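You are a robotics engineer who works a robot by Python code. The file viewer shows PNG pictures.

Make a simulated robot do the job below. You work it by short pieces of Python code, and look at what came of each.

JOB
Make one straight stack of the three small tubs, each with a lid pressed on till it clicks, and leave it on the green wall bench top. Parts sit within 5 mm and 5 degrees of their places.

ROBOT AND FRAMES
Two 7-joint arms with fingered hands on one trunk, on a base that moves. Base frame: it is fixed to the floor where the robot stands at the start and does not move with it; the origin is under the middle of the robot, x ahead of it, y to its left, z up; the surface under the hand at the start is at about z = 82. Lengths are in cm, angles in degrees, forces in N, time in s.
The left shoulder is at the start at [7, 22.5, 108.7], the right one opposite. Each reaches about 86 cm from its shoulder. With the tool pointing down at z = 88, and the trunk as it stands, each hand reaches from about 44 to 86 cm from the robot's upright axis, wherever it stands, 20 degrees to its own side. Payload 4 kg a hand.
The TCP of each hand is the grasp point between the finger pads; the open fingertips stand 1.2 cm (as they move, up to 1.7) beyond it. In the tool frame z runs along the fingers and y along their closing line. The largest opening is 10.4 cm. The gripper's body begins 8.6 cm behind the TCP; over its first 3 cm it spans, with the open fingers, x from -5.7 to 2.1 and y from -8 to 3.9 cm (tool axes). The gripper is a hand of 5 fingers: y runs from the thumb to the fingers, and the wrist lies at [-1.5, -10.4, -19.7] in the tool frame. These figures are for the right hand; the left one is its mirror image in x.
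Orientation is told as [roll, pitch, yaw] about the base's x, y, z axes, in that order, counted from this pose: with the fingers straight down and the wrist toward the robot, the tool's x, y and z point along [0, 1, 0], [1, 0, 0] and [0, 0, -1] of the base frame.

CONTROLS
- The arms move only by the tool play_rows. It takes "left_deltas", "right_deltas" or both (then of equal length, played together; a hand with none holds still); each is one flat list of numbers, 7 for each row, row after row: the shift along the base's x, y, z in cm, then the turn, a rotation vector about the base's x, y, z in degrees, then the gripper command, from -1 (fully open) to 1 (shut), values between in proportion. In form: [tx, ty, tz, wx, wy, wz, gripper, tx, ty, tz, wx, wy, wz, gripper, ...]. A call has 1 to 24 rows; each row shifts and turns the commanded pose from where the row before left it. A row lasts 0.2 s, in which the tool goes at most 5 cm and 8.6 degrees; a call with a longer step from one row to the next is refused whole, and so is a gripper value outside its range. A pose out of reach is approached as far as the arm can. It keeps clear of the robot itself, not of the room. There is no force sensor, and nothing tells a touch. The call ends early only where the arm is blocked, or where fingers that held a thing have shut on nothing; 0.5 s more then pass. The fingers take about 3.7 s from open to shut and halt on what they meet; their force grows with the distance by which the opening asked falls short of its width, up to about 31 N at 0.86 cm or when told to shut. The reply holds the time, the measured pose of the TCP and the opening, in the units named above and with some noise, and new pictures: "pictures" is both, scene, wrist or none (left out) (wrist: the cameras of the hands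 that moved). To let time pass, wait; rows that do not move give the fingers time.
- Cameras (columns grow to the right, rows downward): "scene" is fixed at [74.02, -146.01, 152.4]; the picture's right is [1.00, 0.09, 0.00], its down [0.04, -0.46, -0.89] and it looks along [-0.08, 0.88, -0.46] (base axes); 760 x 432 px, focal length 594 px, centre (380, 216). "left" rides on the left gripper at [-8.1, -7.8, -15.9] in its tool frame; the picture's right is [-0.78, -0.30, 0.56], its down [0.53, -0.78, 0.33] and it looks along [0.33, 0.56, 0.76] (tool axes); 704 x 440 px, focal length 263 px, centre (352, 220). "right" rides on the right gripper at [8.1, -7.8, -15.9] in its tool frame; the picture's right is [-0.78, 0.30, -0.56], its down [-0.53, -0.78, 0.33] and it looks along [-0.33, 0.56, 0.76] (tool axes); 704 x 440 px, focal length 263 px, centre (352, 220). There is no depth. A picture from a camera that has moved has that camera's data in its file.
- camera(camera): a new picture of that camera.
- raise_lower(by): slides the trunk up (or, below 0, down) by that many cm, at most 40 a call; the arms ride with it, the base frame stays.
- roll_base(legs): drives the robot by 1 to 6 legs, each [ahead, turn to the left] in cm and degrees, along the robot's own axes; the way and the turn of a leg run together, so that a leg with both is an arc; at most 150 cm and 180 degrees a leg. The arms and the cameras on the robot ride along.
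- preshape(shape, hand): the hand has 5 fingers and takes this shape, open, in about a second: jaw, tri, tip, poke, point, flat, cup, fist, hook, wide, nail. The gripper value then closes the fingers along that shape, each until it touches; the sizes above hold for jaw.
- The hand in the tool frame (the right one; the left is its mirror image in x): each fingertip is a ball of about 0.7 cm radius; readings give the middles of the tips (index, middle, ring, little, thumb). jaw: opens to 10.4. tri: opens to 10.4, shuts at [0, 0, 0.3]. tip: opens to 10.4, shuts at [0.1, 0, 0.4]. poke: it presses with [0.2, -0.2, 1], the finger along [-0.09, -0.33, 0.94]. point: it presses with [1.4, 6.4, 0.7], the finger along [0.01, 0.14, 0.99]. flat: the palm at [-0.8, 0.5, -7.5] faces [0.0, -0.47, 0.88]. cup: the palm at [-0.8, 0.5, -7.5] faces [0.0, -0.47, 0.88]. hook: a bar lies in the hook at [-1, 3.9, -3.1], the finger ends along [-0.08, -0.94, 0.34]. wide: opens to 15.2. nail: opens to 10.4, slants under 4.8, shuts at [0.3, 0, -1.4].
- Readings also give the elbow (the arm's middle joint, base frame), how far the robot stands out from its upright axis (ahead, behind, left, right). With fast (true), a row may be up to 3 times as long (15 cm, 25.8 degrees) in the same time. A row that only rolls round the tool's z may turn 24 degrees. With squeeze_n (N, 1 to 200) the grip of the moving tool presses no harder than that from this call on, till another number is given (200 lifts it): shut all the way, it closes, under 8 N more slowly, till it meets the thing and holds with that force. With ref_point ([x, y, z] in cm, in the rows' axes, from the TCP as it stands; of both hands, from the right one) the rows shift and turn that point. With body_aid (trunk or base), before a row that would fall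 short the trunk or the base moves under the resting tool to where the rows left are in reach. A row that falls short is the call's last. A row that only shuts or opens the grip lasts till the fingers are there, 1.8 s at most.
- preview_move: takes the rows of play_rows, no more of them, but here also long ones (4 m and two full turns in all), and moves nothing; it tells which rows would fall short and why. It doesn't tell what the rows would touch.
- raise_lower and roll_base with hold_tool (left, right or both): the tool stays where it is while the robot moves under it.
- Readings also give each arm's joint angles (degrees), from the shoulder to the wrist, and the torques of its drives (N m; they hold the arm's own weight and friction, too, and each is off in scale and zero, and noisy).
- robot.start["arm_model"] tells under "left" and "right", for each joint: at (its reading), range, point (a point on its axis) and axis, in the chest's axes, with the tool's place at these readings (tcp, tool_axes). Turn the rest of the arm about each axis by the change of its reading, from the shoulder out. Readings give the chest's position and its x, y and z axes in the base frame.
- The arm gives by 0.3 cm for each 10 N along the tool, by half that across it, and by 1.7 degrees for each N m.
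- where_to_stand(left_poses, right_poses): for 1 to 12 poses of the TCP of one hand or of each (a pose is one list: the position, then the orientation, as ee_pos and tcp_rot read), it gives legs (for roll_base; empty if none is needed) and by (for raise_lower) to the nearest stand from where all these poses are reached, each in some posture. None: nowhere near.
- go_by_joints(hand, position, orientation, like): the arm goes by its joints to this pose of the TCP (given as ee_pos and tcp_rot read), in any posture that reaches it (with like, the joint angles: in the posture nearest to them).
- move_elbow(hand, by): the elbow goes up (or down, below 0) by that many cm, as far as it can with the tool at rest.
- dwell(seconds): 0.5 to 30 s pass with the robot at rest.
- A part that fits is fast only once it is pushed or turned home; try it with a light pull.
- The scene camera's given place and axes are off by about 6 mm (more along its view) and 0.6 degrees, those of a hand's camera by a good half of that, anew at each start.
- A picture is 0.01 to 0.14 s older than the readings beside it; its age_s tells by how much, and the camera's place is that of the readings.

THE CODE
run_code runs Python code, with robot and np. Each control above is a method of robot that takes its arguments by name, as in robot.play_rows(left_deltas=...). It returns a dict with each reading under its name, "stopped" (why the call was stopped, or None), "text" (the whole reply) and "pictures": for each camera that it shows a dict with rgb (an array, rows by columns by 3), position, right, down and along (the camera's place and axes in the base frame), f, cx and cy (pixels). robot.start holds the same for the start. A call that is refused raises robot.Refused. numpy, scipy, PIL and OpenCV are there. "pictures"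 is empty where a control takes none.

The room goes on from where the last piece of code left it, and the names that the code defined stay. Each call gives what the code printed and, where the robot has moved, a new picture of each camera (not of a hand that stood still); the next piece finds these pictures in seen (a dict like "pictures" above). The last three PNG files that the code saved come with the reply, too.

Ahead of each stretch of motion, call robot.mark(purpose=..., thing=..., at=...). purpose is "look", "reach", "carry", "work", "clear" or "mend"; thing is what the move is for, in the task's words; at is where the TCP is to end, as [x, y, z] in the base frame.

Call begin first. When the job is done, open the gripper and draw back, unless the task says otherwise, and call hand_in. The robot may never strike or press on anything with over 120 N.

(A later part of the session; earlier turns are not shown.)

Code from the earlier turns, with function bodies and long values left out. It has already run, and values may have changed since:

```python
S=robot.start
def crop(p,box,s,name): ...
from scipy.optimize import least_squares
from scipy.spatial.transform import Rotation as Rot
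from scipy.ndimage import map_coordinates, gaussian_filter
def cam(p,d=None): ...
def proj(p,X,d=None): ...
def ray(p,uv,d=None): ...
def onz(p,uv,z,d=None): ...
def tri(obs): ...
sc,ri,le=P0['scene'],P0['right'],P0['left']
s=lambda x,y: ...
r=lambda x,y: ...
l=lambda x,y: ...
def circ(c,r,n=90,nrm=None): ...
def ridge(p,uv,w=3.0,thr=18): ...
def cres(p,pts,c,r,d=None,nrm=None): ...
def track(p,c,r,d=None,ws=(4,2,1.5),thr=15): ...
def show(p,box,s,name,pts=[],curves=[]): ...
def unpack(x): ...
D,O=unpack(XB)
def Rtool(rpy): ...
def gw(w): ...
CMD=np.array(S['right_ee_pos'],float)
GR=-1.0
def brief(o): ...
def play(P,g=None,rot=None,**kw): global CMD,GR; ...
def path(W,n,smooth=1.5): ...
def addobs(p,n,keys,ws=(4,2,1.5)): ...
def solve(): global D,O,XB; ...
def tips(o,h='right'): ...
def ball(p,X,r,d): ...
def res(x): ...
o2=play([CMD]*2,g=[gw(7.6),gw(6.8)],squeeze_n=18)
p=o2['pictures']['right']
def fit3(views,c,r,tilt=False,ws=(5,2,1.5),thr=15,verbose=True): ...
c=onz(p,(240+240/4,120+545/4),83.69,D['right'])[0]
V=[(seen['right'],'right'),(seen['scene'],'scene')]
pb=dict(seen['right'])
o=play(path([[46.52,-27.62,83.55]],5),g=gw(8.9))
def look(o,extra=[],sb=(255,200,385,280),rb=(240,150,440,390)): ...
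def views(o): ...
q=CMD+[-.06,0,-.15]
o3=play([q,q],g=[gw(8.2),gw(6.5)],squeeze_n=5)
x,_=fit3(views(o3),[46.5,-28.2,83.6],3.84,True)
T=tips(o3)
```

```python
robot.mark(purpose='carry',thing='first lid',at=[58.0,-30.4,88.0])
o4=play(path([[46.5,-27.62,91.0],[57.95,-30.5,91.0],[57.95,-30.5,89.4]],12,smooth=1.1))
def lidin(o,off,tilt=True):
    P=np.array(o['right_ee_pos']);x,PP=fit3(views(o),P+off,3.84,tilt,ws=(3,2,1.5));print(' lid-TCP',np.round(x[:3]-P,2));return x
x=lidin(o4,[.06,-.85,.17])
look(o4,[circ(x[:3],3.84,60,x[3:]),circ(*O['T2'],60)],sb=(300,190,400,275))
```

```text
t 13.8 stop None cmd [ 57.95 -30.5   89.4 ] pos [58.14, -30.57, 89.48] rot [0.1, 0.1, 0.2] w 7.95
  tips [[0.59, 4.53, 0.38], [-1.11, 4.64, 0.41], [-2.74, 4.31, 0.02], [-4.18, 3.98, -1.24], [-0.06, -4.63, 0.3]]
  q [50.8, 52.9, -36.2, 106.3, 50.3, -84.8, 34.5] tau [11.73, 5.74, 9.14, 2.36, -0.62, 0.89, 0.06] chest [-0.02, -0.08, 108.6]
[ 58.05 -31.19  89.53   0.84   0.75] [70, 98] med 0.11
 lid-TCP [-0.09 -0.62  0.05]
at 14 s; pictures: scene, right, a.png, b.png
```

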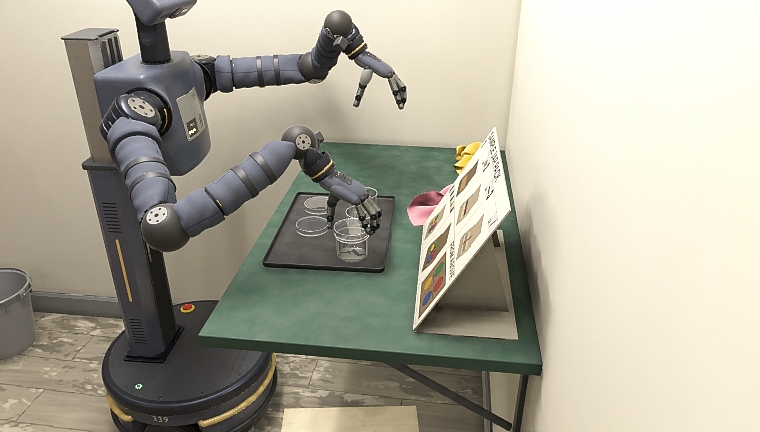

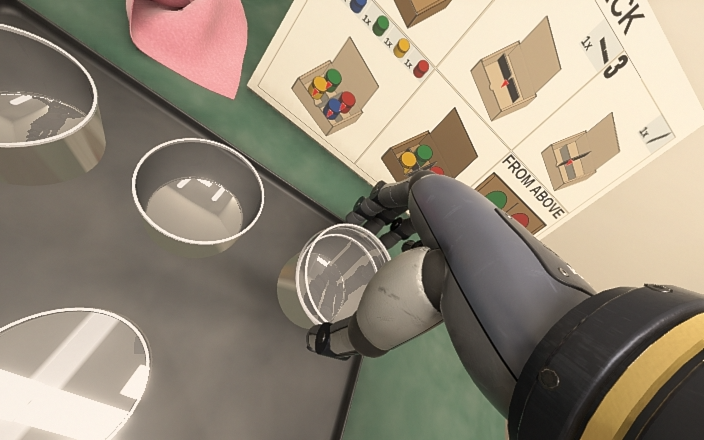

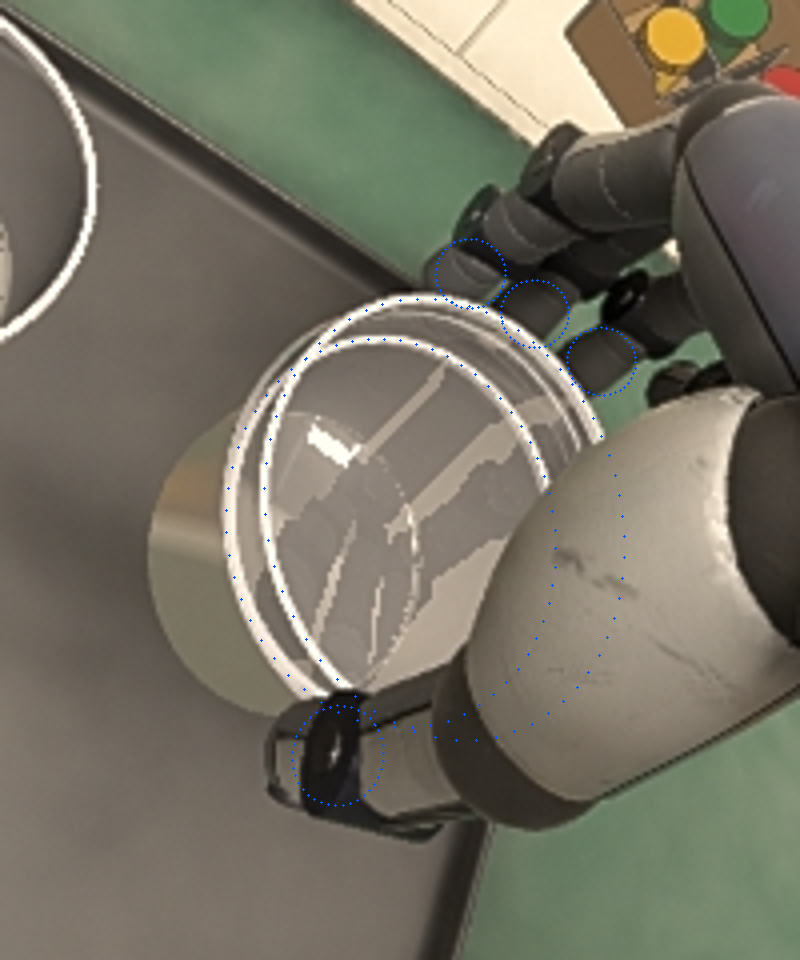

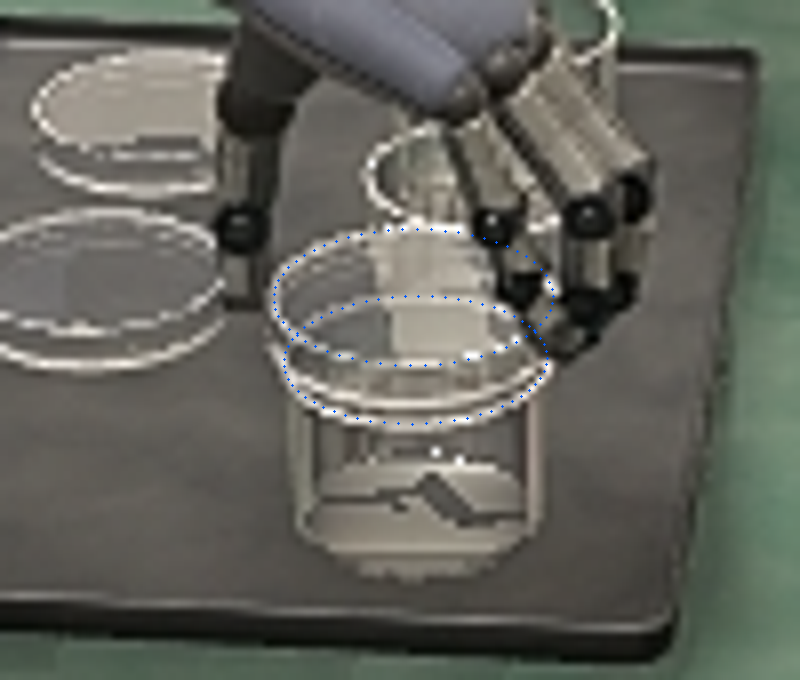

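```python
robot.mark(purpose='carry',thing='first lid',at=[58.1,-30.55,87.75])
o5=play(path([CMD+[0,0,-1.7]],5))
x=lidin(o5,[-.09,-.62,.15])
look(o5,[circ(x[:3],3.84,60,x[3:]),circ(*O['T2'],60)],sb=(300,190,400,275))
```

```text
t 15.3 stop None cmd [ 57.95 -30.5   87.7 ] pos [57.92, -30.43, 87.88] rot [0.1, -0.1, 0.2] w 7.95
  tips [[0.59, 4.53, 0.38], [-1.11, 4.64, 0.41], [-2.74, 4.31, 0.02], [-4.3, 4.14, -1.19], [-0.06, -4.63, 0.3]]
  q [48.5, 53.3, -36.5, 106.4, 49.1, -82.5, 34.9] tau [11.65, 5.49, 8.77, 1.93, -0.36, 0.53, -0.05] chest [-0.03, -0.07, 108.6]
[ 57.98 -31.15  87.78   2.31  -0.42] [21, 78] med 0.36
 lid-TCP [ 0.06 -0.72 -0.1 ]
at 15 s; pictures: scene, right, a.png, b.png
```

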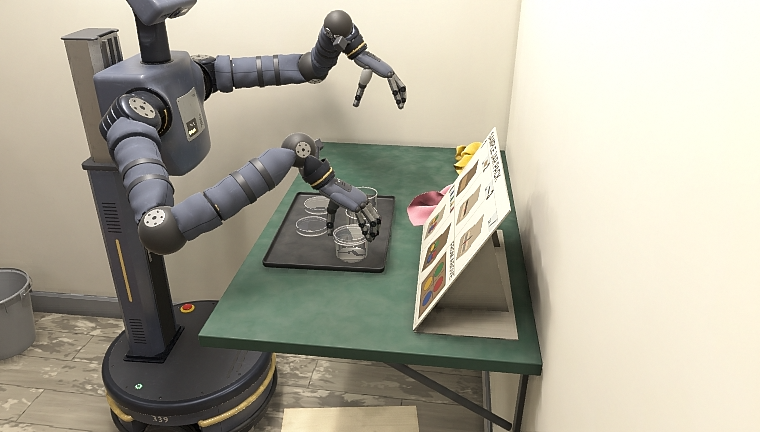

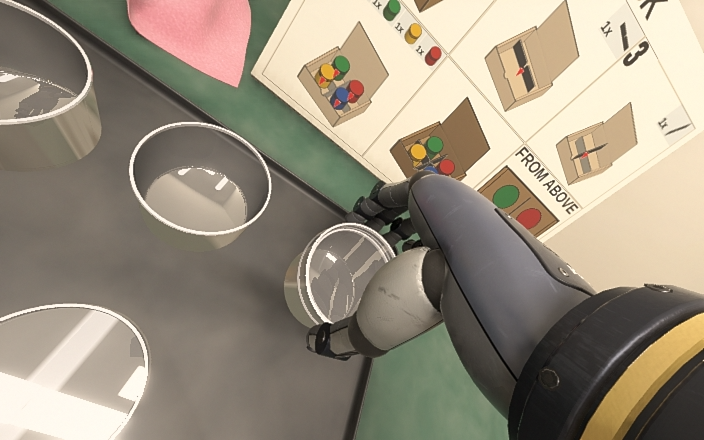

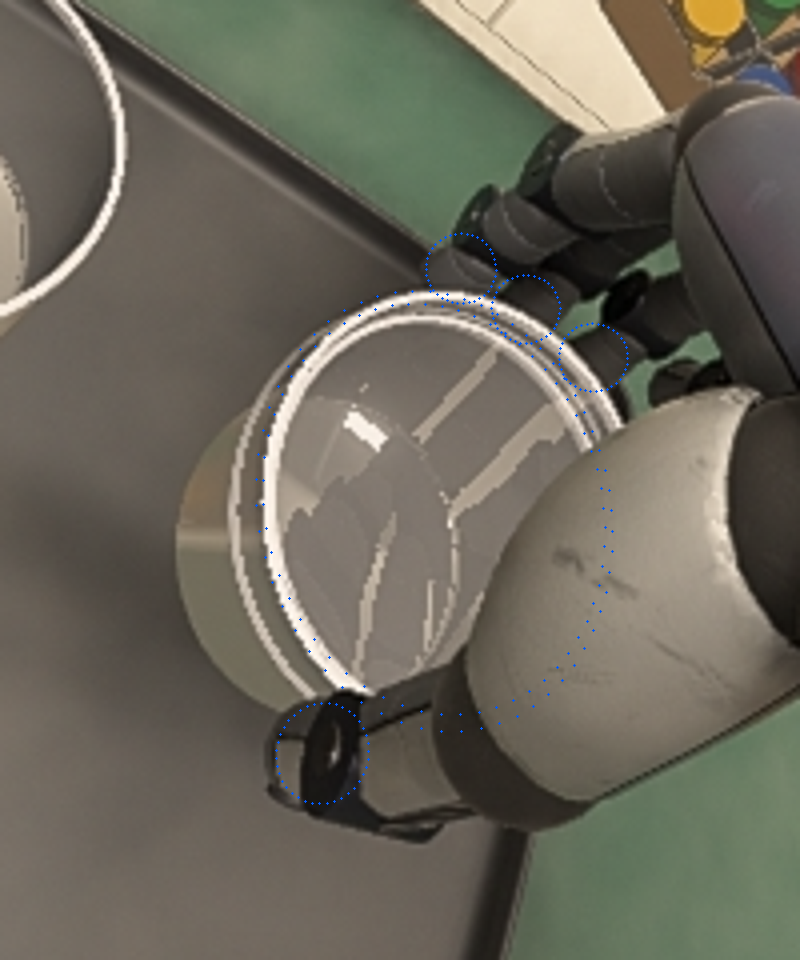

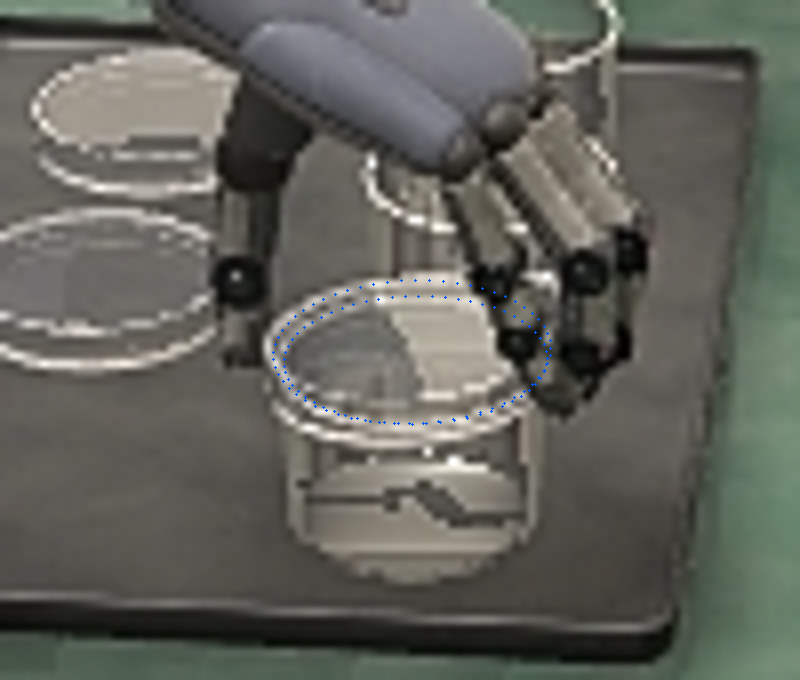

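```python
def avg(n,k=5):
    ims=[robot.camera(camera=n)['pictures'][n] for i in range(k)]
    a=dict(ims[0]);a['rgb']=np.mean([i['rgb'] for i in ims],0).round().astype(np.uint8)
    for key in('position','right','down','along'): a[key]=np.mean([i[key] for i in ims],0)
    return a
def rings(x,n=120):
    Rm=Rot.from_rotvec(np.radians([x[3],x[4],0]))
    return circ(x[:3],3.84,n,x[3:5]),circ(x[:3]+Rm.apply([0,0,-1.25]),3.9,n,x[3:5])
ar,as_=avg('right'),avg('scene')
show(ar,(275,205,415,345),8,'a.png')
show(as_,(320,212,385,270),16,'b.png')
show(o4['pictures']['right'],(275,205,415,345),8,'c.png')
```

```text
at 15 s; pictures: a.png, b.png, c.png
```

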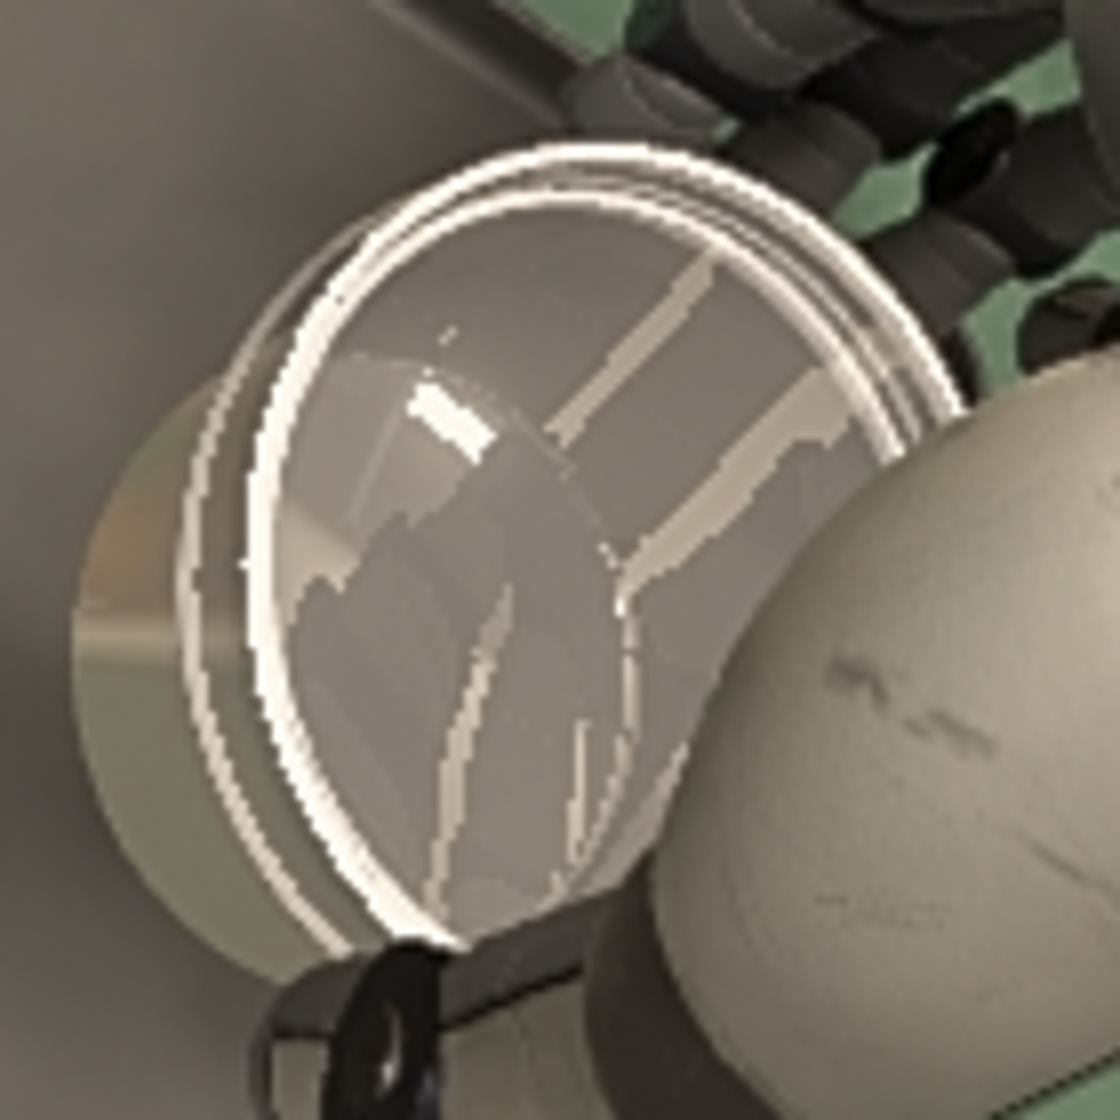

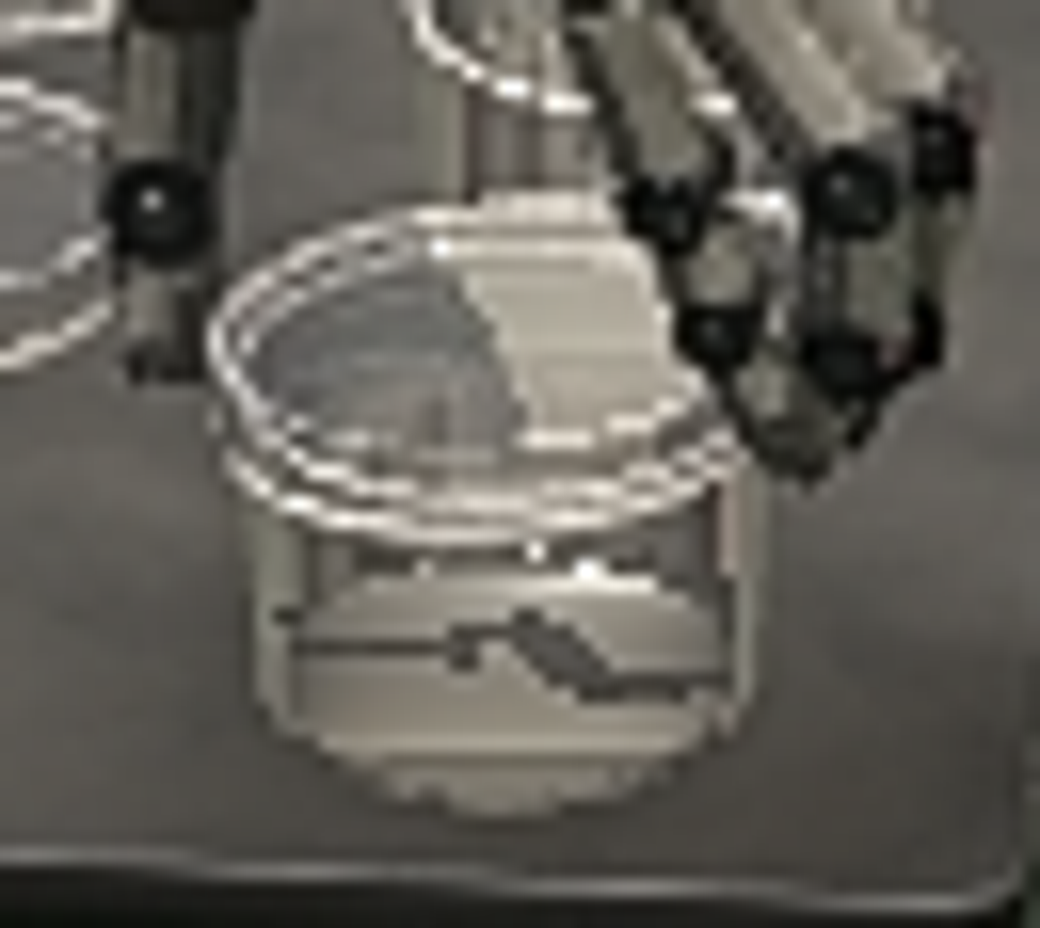

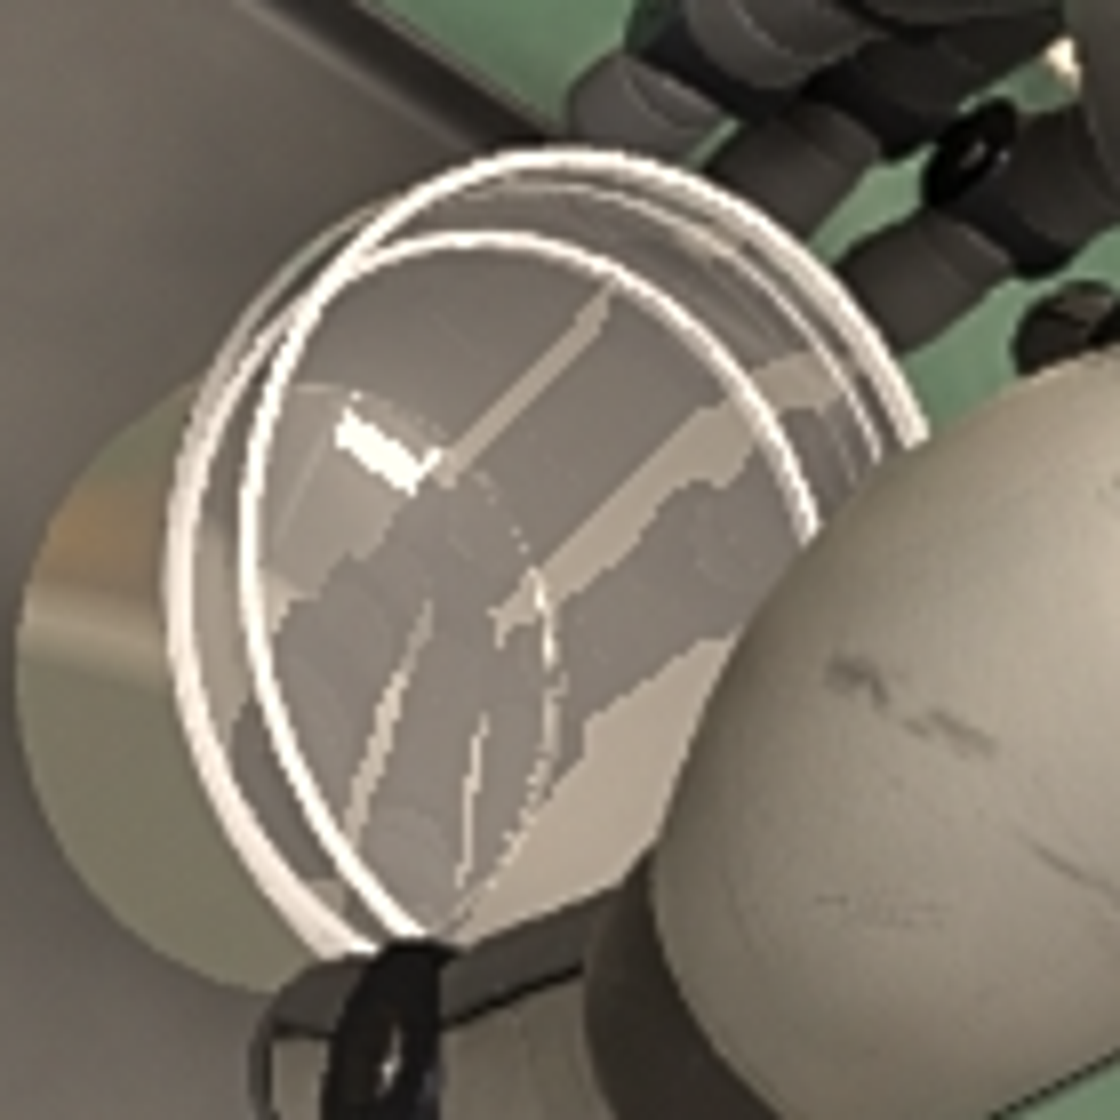

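```python
robot.mark(purpose='work',thing='first lid',at=[57.9,-31.05,88.9])
a=CMD.copy()
P=[a,a+[0,0,.5],a+[0,-.05,1.4],a+[0,-.3,2.05],a+[0,-.55,2.15],a+[0,-.55,2.15]]
o6=play(P,g=[gw(9.0),gw(9.0),gw(9.0),gw(8.8),gw(7.5),gw(4.0)])
from scipy.optimize import minimize
def ridgeimg(p,s):
    g=p['rgb'].astype(float).min(2);return gaussian_filter(g,s*0.5)-gaussian_filter(g,s*2.5)*0.6
def fitset(V,c,gap=.5,verbose=True):
    """tub ring centre c; returns tub xyz, lid xyz, lid tilt"""
    I=[ridgeimg(p,1.0 if n=='right' else .8) for p,n in V]
    def curves(x): return [circ(x[:3],3.66,120),*rings(np.r_[x[:3]+x[3:6],x[6:8]*10])]
    def f(x):
        s=0
        for (p,n),im in zip(V,I):
            for cu,w in zip(curves(x),(1,1,1)):
                uv=proj(p,cu,D[n])-.5;s+=w*map_coordinates(im,[uv[:,1],uv[:,0]],order=1).mean()
        return -s+20*(x[3]**2+x[4]**2)
    rs=[minimize(f,np.r_[c,0,0,g,0,0],method='Powell',options=dict(xtol=1e-3,ftol=1e-5,direc=np.eye(8)*.03)) for g in(.2,.4,.6)]
    for r_ in rs:
        if verbose: print(round(r_.fun,1),'tub',np.round(r_.x[:3],2),'lid-tub',np.round(r_.x[3:6],2),'tilt',np.round(r_.x[6:]*10,1))
    b=min(rs,key=lambda r_:r_.fun);return b.x,curves(b.x)
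def inspect(c,rb=None):
    ar,as_=avg('right',3),avg('scene',3)
    x,cu=fitset([(ar,'right'),(as_,'scene')],c)
    u=proj(ar,x[:3],D['right'])[0].astype(int);v=proj(as_,x[:3],D['scene'])[0].astype(int)
    show(ar,(u[0]-70,u[1]-70,u[0]+60,u[1]+65),7,'a.png',[],[proj(ar,k[::2],D['right']) for k in cu])
    show(as_,(v[0]-32,v[1]-30,v[0]+33,v[1]+32),14,'b.png',[],[proj(as_,k[::2],D['scene']) for k in cu])
    return x,ar,as_
x6,ar6,as6=inspect([57.95,-31.2,87.52])
```

```text
t 18.3 stop None cmd [ 57.95 -31.05  89.85] pos [57.78, -31.11, 89.86] rot [0.1, 0.1, 0.2] w 4.11
  tips [[0.66, 2.58, 0.32], [-1.2, 2.81, 0.38], [-2.68, 2.86, 0.05], [-4.32, 3.05, -1.19], [-0.02, -2.72, 0.3]]
  q [50.7, 53.6, -35.5, 106.1, 51.1, -84.8, 33.8] tau [12.08, 5.7, 9.26, 2.07, -0.5, 0.77, 0.0] chest [-0.02, -0.07, 108.6]
-405.3 tub [ 58.03 -31.32  87.53] lid-tub [ 0.2  -0.06  0.09] tilt [-0.6 -1.4]
-442.7 tub [ 58.02 -31.32  87.53] lid-tub [-0.01  0.04  0.58] tilt [0.4 0.2]
-442.7 tub [ 58.02 -31.31  87.52] lid-tub [-0.01  0.03  0.59] tilt [0.4 0.2]
at 18 s; pictures: scene, right, a.png, b.png
```

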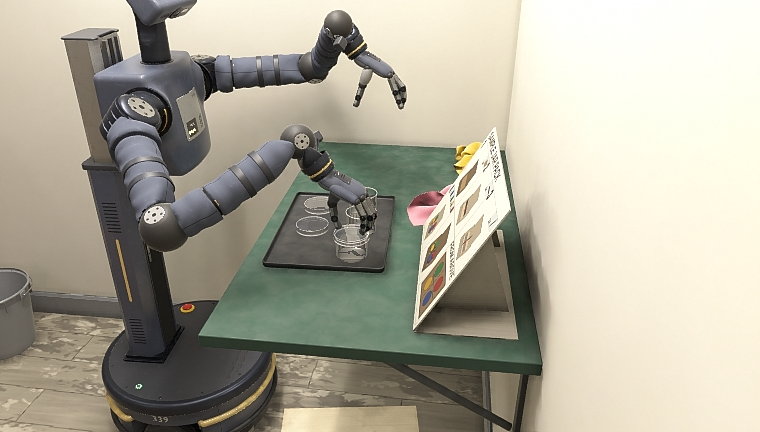

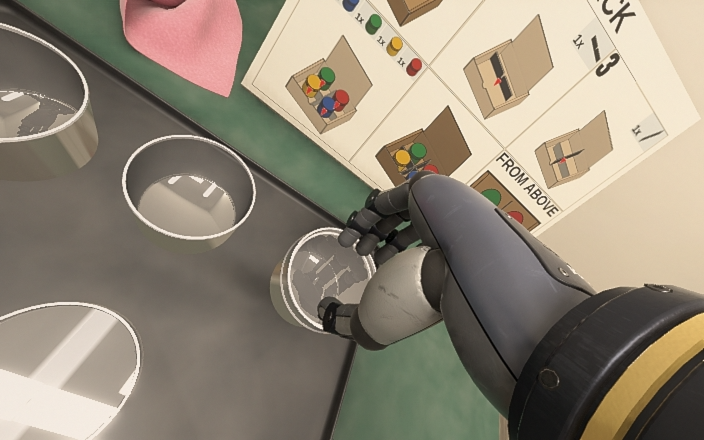

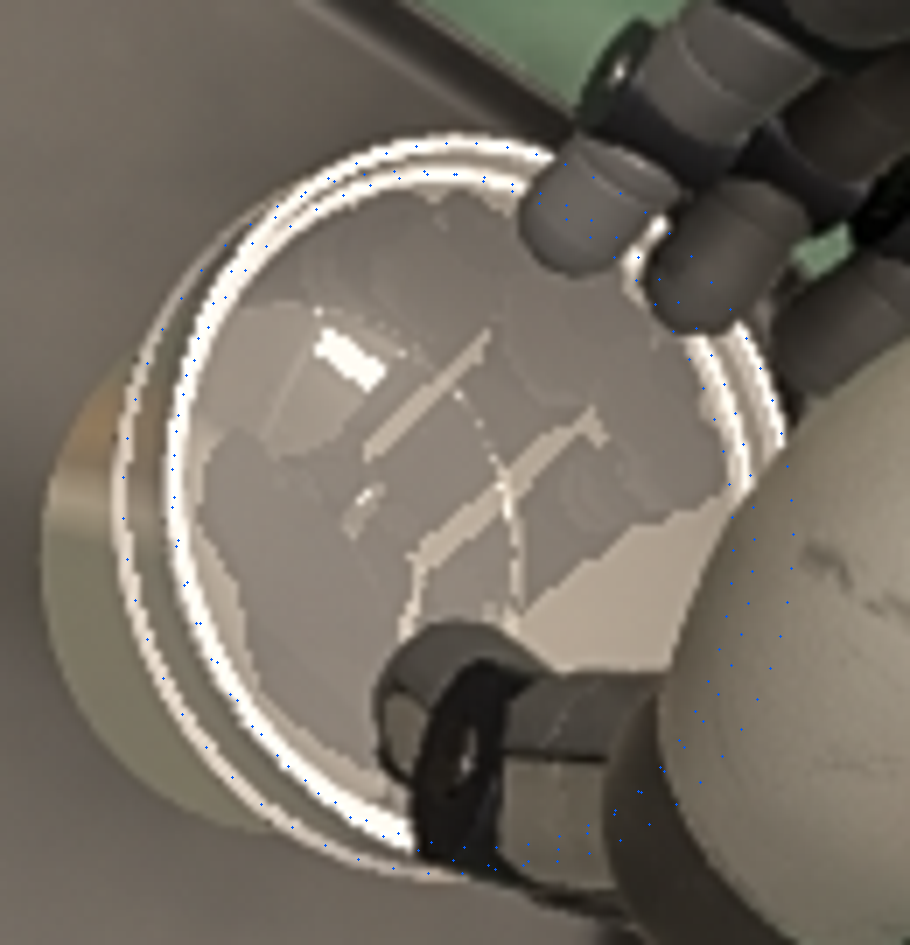

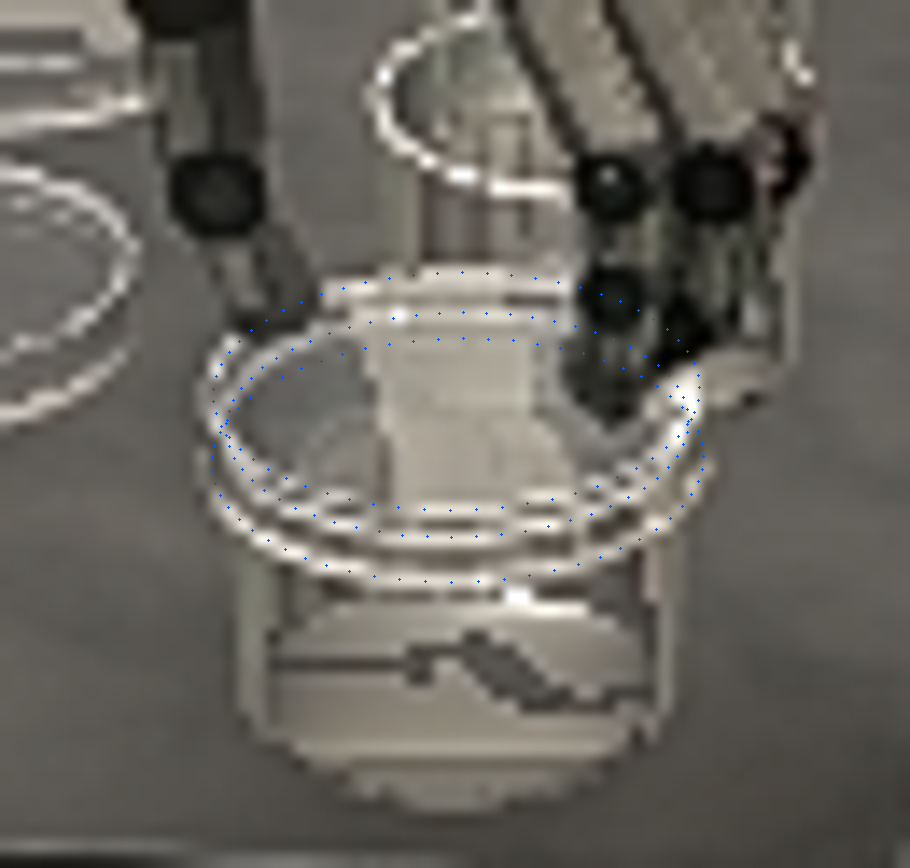

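```python
o7=play([[58.05,-31.1,89.45],[58.05,-31.1,89.1],[58.05,-31.1,88.75],[58.05,-31.1,88.4],[58.05,-31.1,88.1]],squeeze_n=200)
x7,ar7,as7=inspect([58.02,-31.3,87.52])
```

```text
t 19.7 stop None cmd [ 58.05 -31.1   88.1 ] pos [57.9, -30.97, 88.91] rot [0.1, -0.4, -0.1] w 4.2
  tips [[0.54, 2.71, 0.42], [-1.12, 2.75, 0.42], [-2.68, 2.86, 0.05], [-4.32, 3.05, -1.19], [-0.02, -2.83, 0.21]]
  q [50.2, 54.3, -36.9, 105.8, 50.8, -82.3, 34.4] tau [6.7, 5.19, 3.45, 0.9, 0.1, -0.54, -0.14] chest [-0.07, 0.13, 108.65]
-400.9 tub [ 58.   -31.39  87.56] lid-tub [0.02 0.01 0.43] tilt [-0.5  0.7]
-401.0 tub [ 58.02 -31.39  87.55] lid-tub [0.   0.01 0.44] tilt [-0.5  0.7]
-401.0 tub [ 58.02 -31.39  87.55] lid-tub [0.01 0.01 0.43] tilt [-0.5  0.7]
at 20 s; pictures: scene, right, a.png, b.png
```

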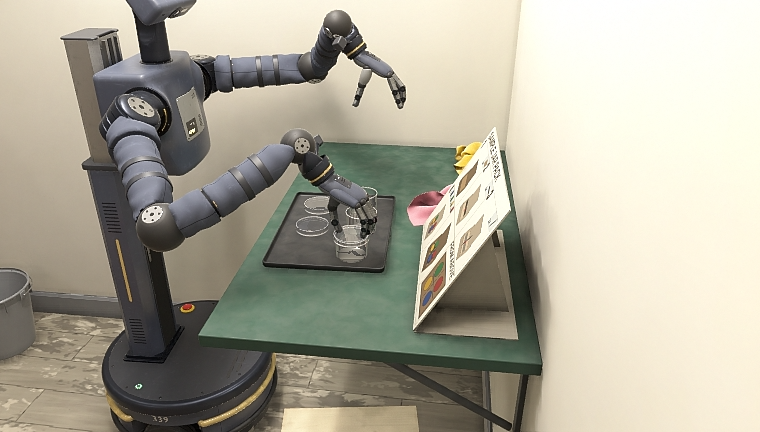

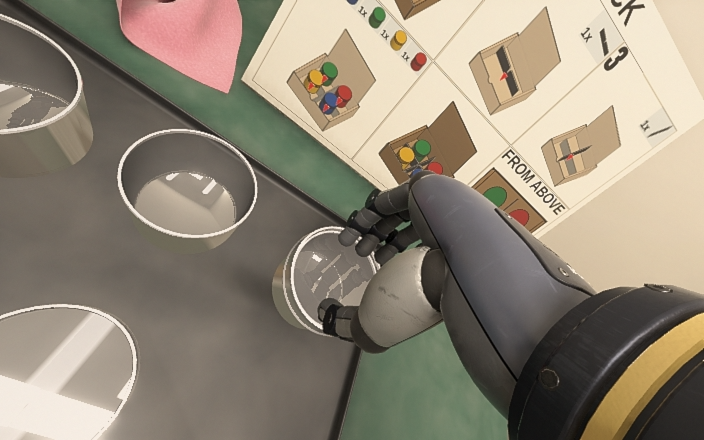

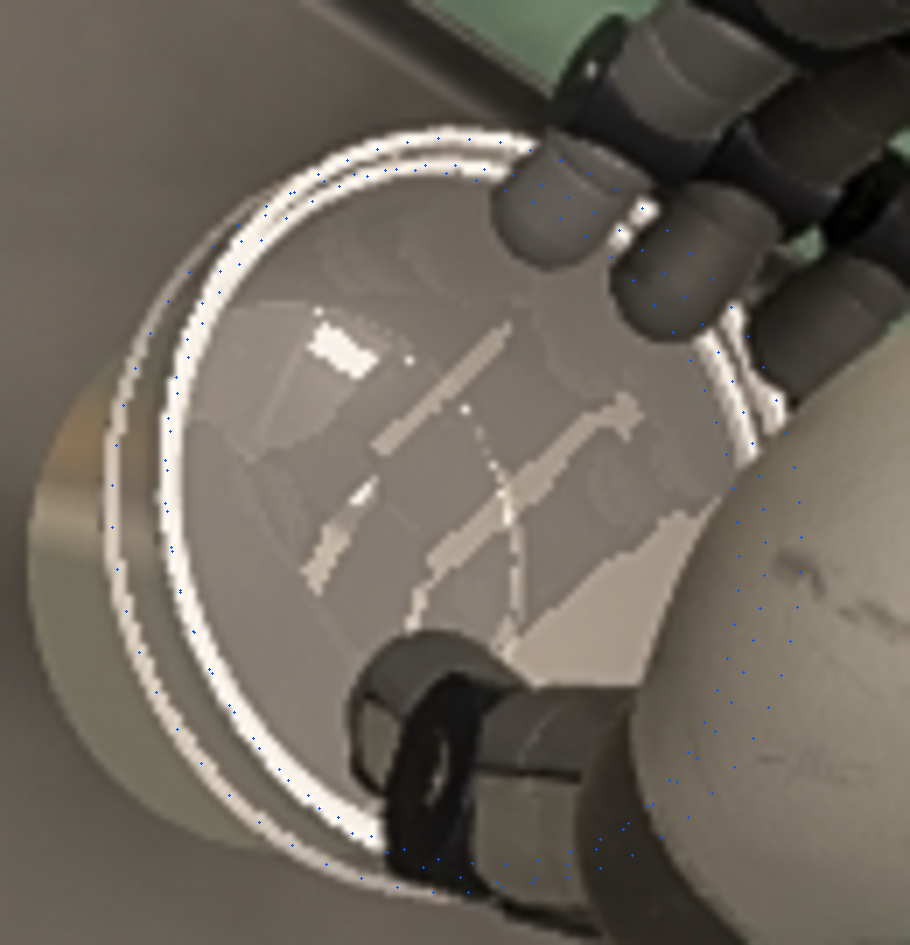

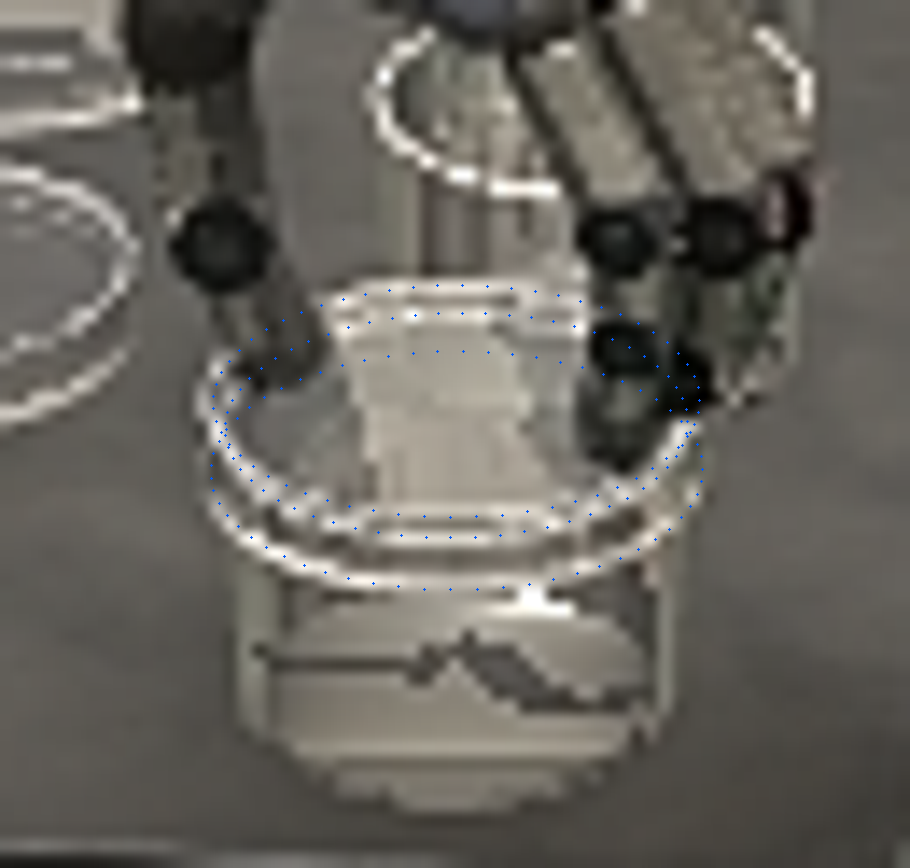

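```python
AM=S['arm_model']['right']
def jac(q):
    P=np.array(AM['point'],float);A=np.array(AM['axis'],float);t=np.array(AM['tcp'],float)
    for i in range(7):
        R=Rot.from_rotvec(A[i]/np.linalg.norm(A[i])*np.radians(q[i]-AM['at'][i]))
        t=P[i]+R.apply(t-P[i])
        if i<6: P[i+1:]=P[i]+R.apply(P[i+1:]-P[i]);A[i+1:]=R.apply(A[i+1:])
    return np.cross(A,(t-P)/100)
def force(o,ref):
    dt=np.array(o['right_joint torques'])-np.array(ref['right_joint torques'])
    w=np.array([1,1,1,1.5,3,3,3.])
    return np.round(np.linalg.lstsq(jac(o['right_joint angles'])*w[:,None],dt*w,rcond=None)[0],1)
print(force(o7,o6),force(o5,o4))
```

```text
[ -1.4   0.1 -11.4] [-1.2 -0.2 -0.7]
at 20 s; pictures: none, as the robot has not moved
```

```python
o8=play([CMD+[.03,-.03,-.4],CMD+[.06,-.06,-.8],CMD+[.09,-.09,-1.15]])
print(force(o8,o6))
x8,ar8,as8=inspect([58.02,-31.3,87.52])
```

```text
t 20.7 stop None cmd [ 58.14 -31.19  86.95] pos [57.92, -31.03, 88.93] rot [0.1, -0.5, 0.0] w 3.98
  tips [[0.6, 2.2, 0.3], [-1.11, 2.57, 0.29], [-2.68, 2.86, 0.05], [-4.32, 3.05, -1.19], [-0.02, -2.83, 0.21]]
  q [49.9, 54.3, -36.9, 105.4, 50.8, -81.8, 34.1] tau [-0.12, 3.6, -5.54, -1.76, 0.47, -1.49, -0.26] chest [-0.36, 0.17, 108.64]
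[  3.2   1.1 -29.8]
-372.4 tub [ 58.1  -31.23  87.49] lid-tub [0.07 0.   0.23] tilt [ 2.5 -0.2]
-373.3 tub [ 58.1  -31.23  87.5 ] lid-tub [0.03 0.   0.4 ] tilt [ 0.2 -1.2]
-373.3 tub [ 58.11 -31.23  87.49] lid-tub [0.03 0.   0.41] tilt [ 0.3 -1.3]
at 21 s; pictures: scene, a.png, b.png
```

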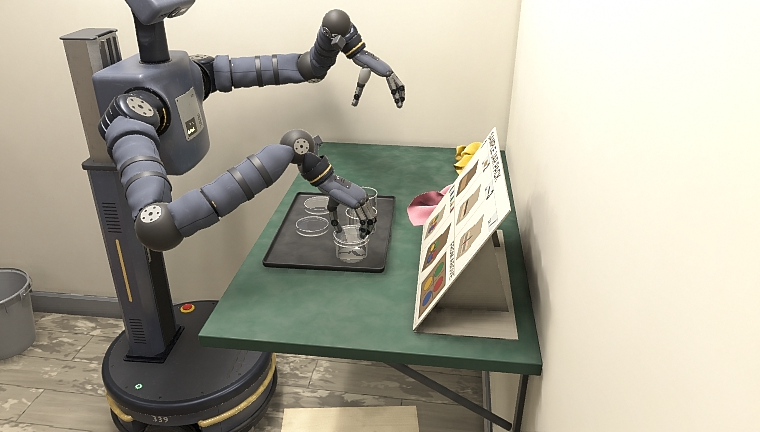

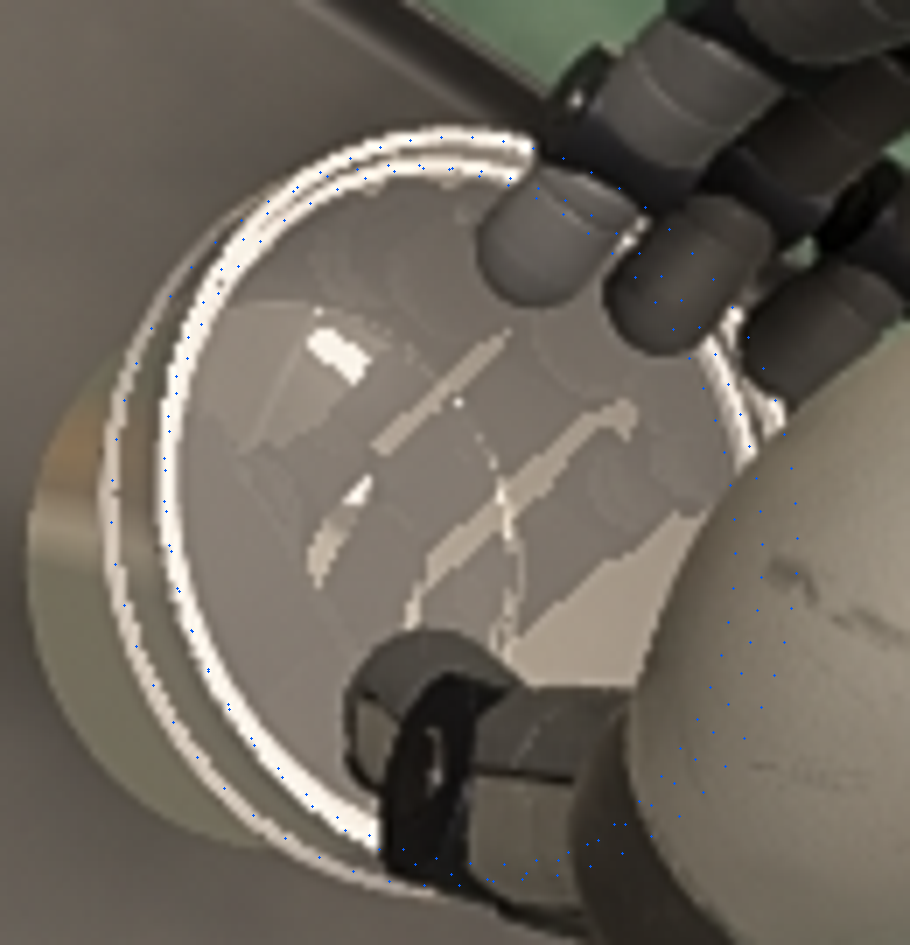

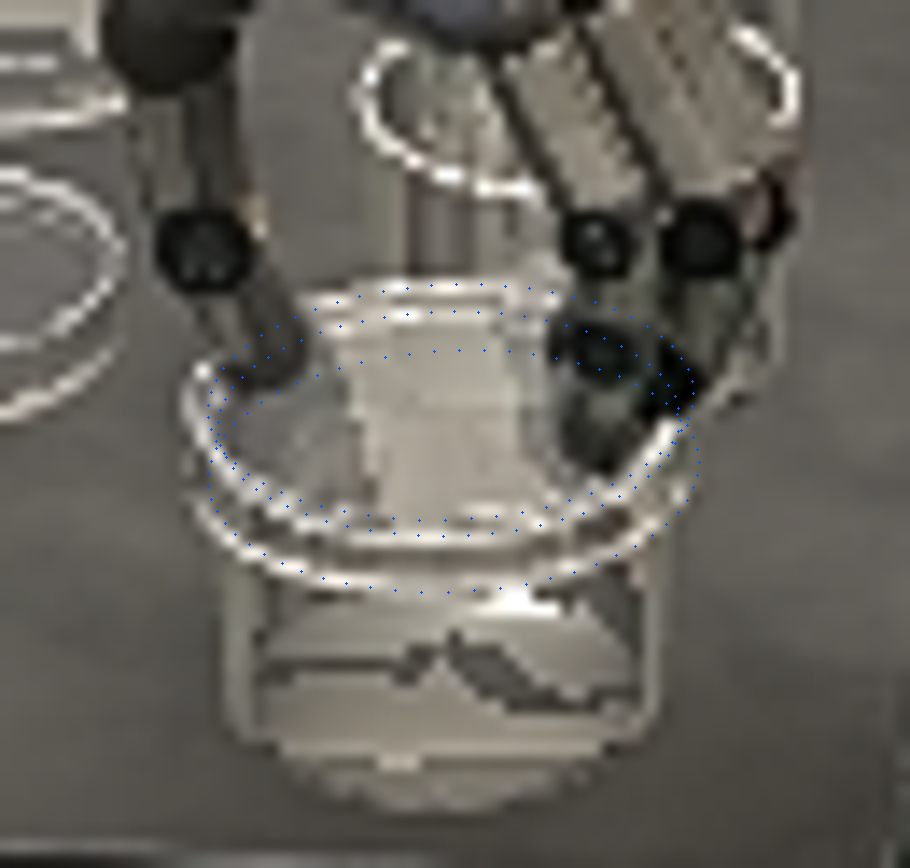

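```python
robot.mark(purpose='reach',thing='first tub with its lid',at=[58.05,-30.6,87.6])
o9=play([[58.08,-31.1,87.8],[58.05,-31.1,88.8],[58.05,-31.0,89.5],[58.05,-30.7,89.7]],g=[GR,GR,GR,gw(4.6)])
x9,ar9,as9=inspect([58.02,-31.3,87.52])
print(o9['robot x, y, heading'])
```

```text
t 22.0 stop None cmd [ 58.05 -30.7   89.7 ] pos [58.04, -30.66, 89.65] rot [0.0, 0.1, 0.0] w 4.49
  tips [[0.64, 2.88, 0.37], [-1.05, 2.88, 0.32], [-2.7, 3.0, -0.04], [-4.31, 3.19, -1.18], [0.02, -3.03, 0.21]]
  q [51.6, 53.6, -37.0, 106.1, 51.1, -84.5, 34.6] tau [12.2, 5.81, 9.24, 2.13, -0.5, 0.89, -0.01] chest [0.07, 0.05, 108.64]
-418.8 tub [ 58.12 -31.41  87.58] lid-tub [0.02 0.01 0.45] tilt [-0.2  0.4]
-418.8 tub [ 58.12 -31.41  87.57] lid-tub [0.01 0.01 0.46] tilt [-0.2  0.4]
-418.8 tub [ 58.12 -31.4   87.58] lid-tub [0.01 0.   0.45] tilt [-0.2  0.4]
[0.19, -0.11, 0.0]
at 22 s; pictures: scene, right, left, a.png, b.png
```

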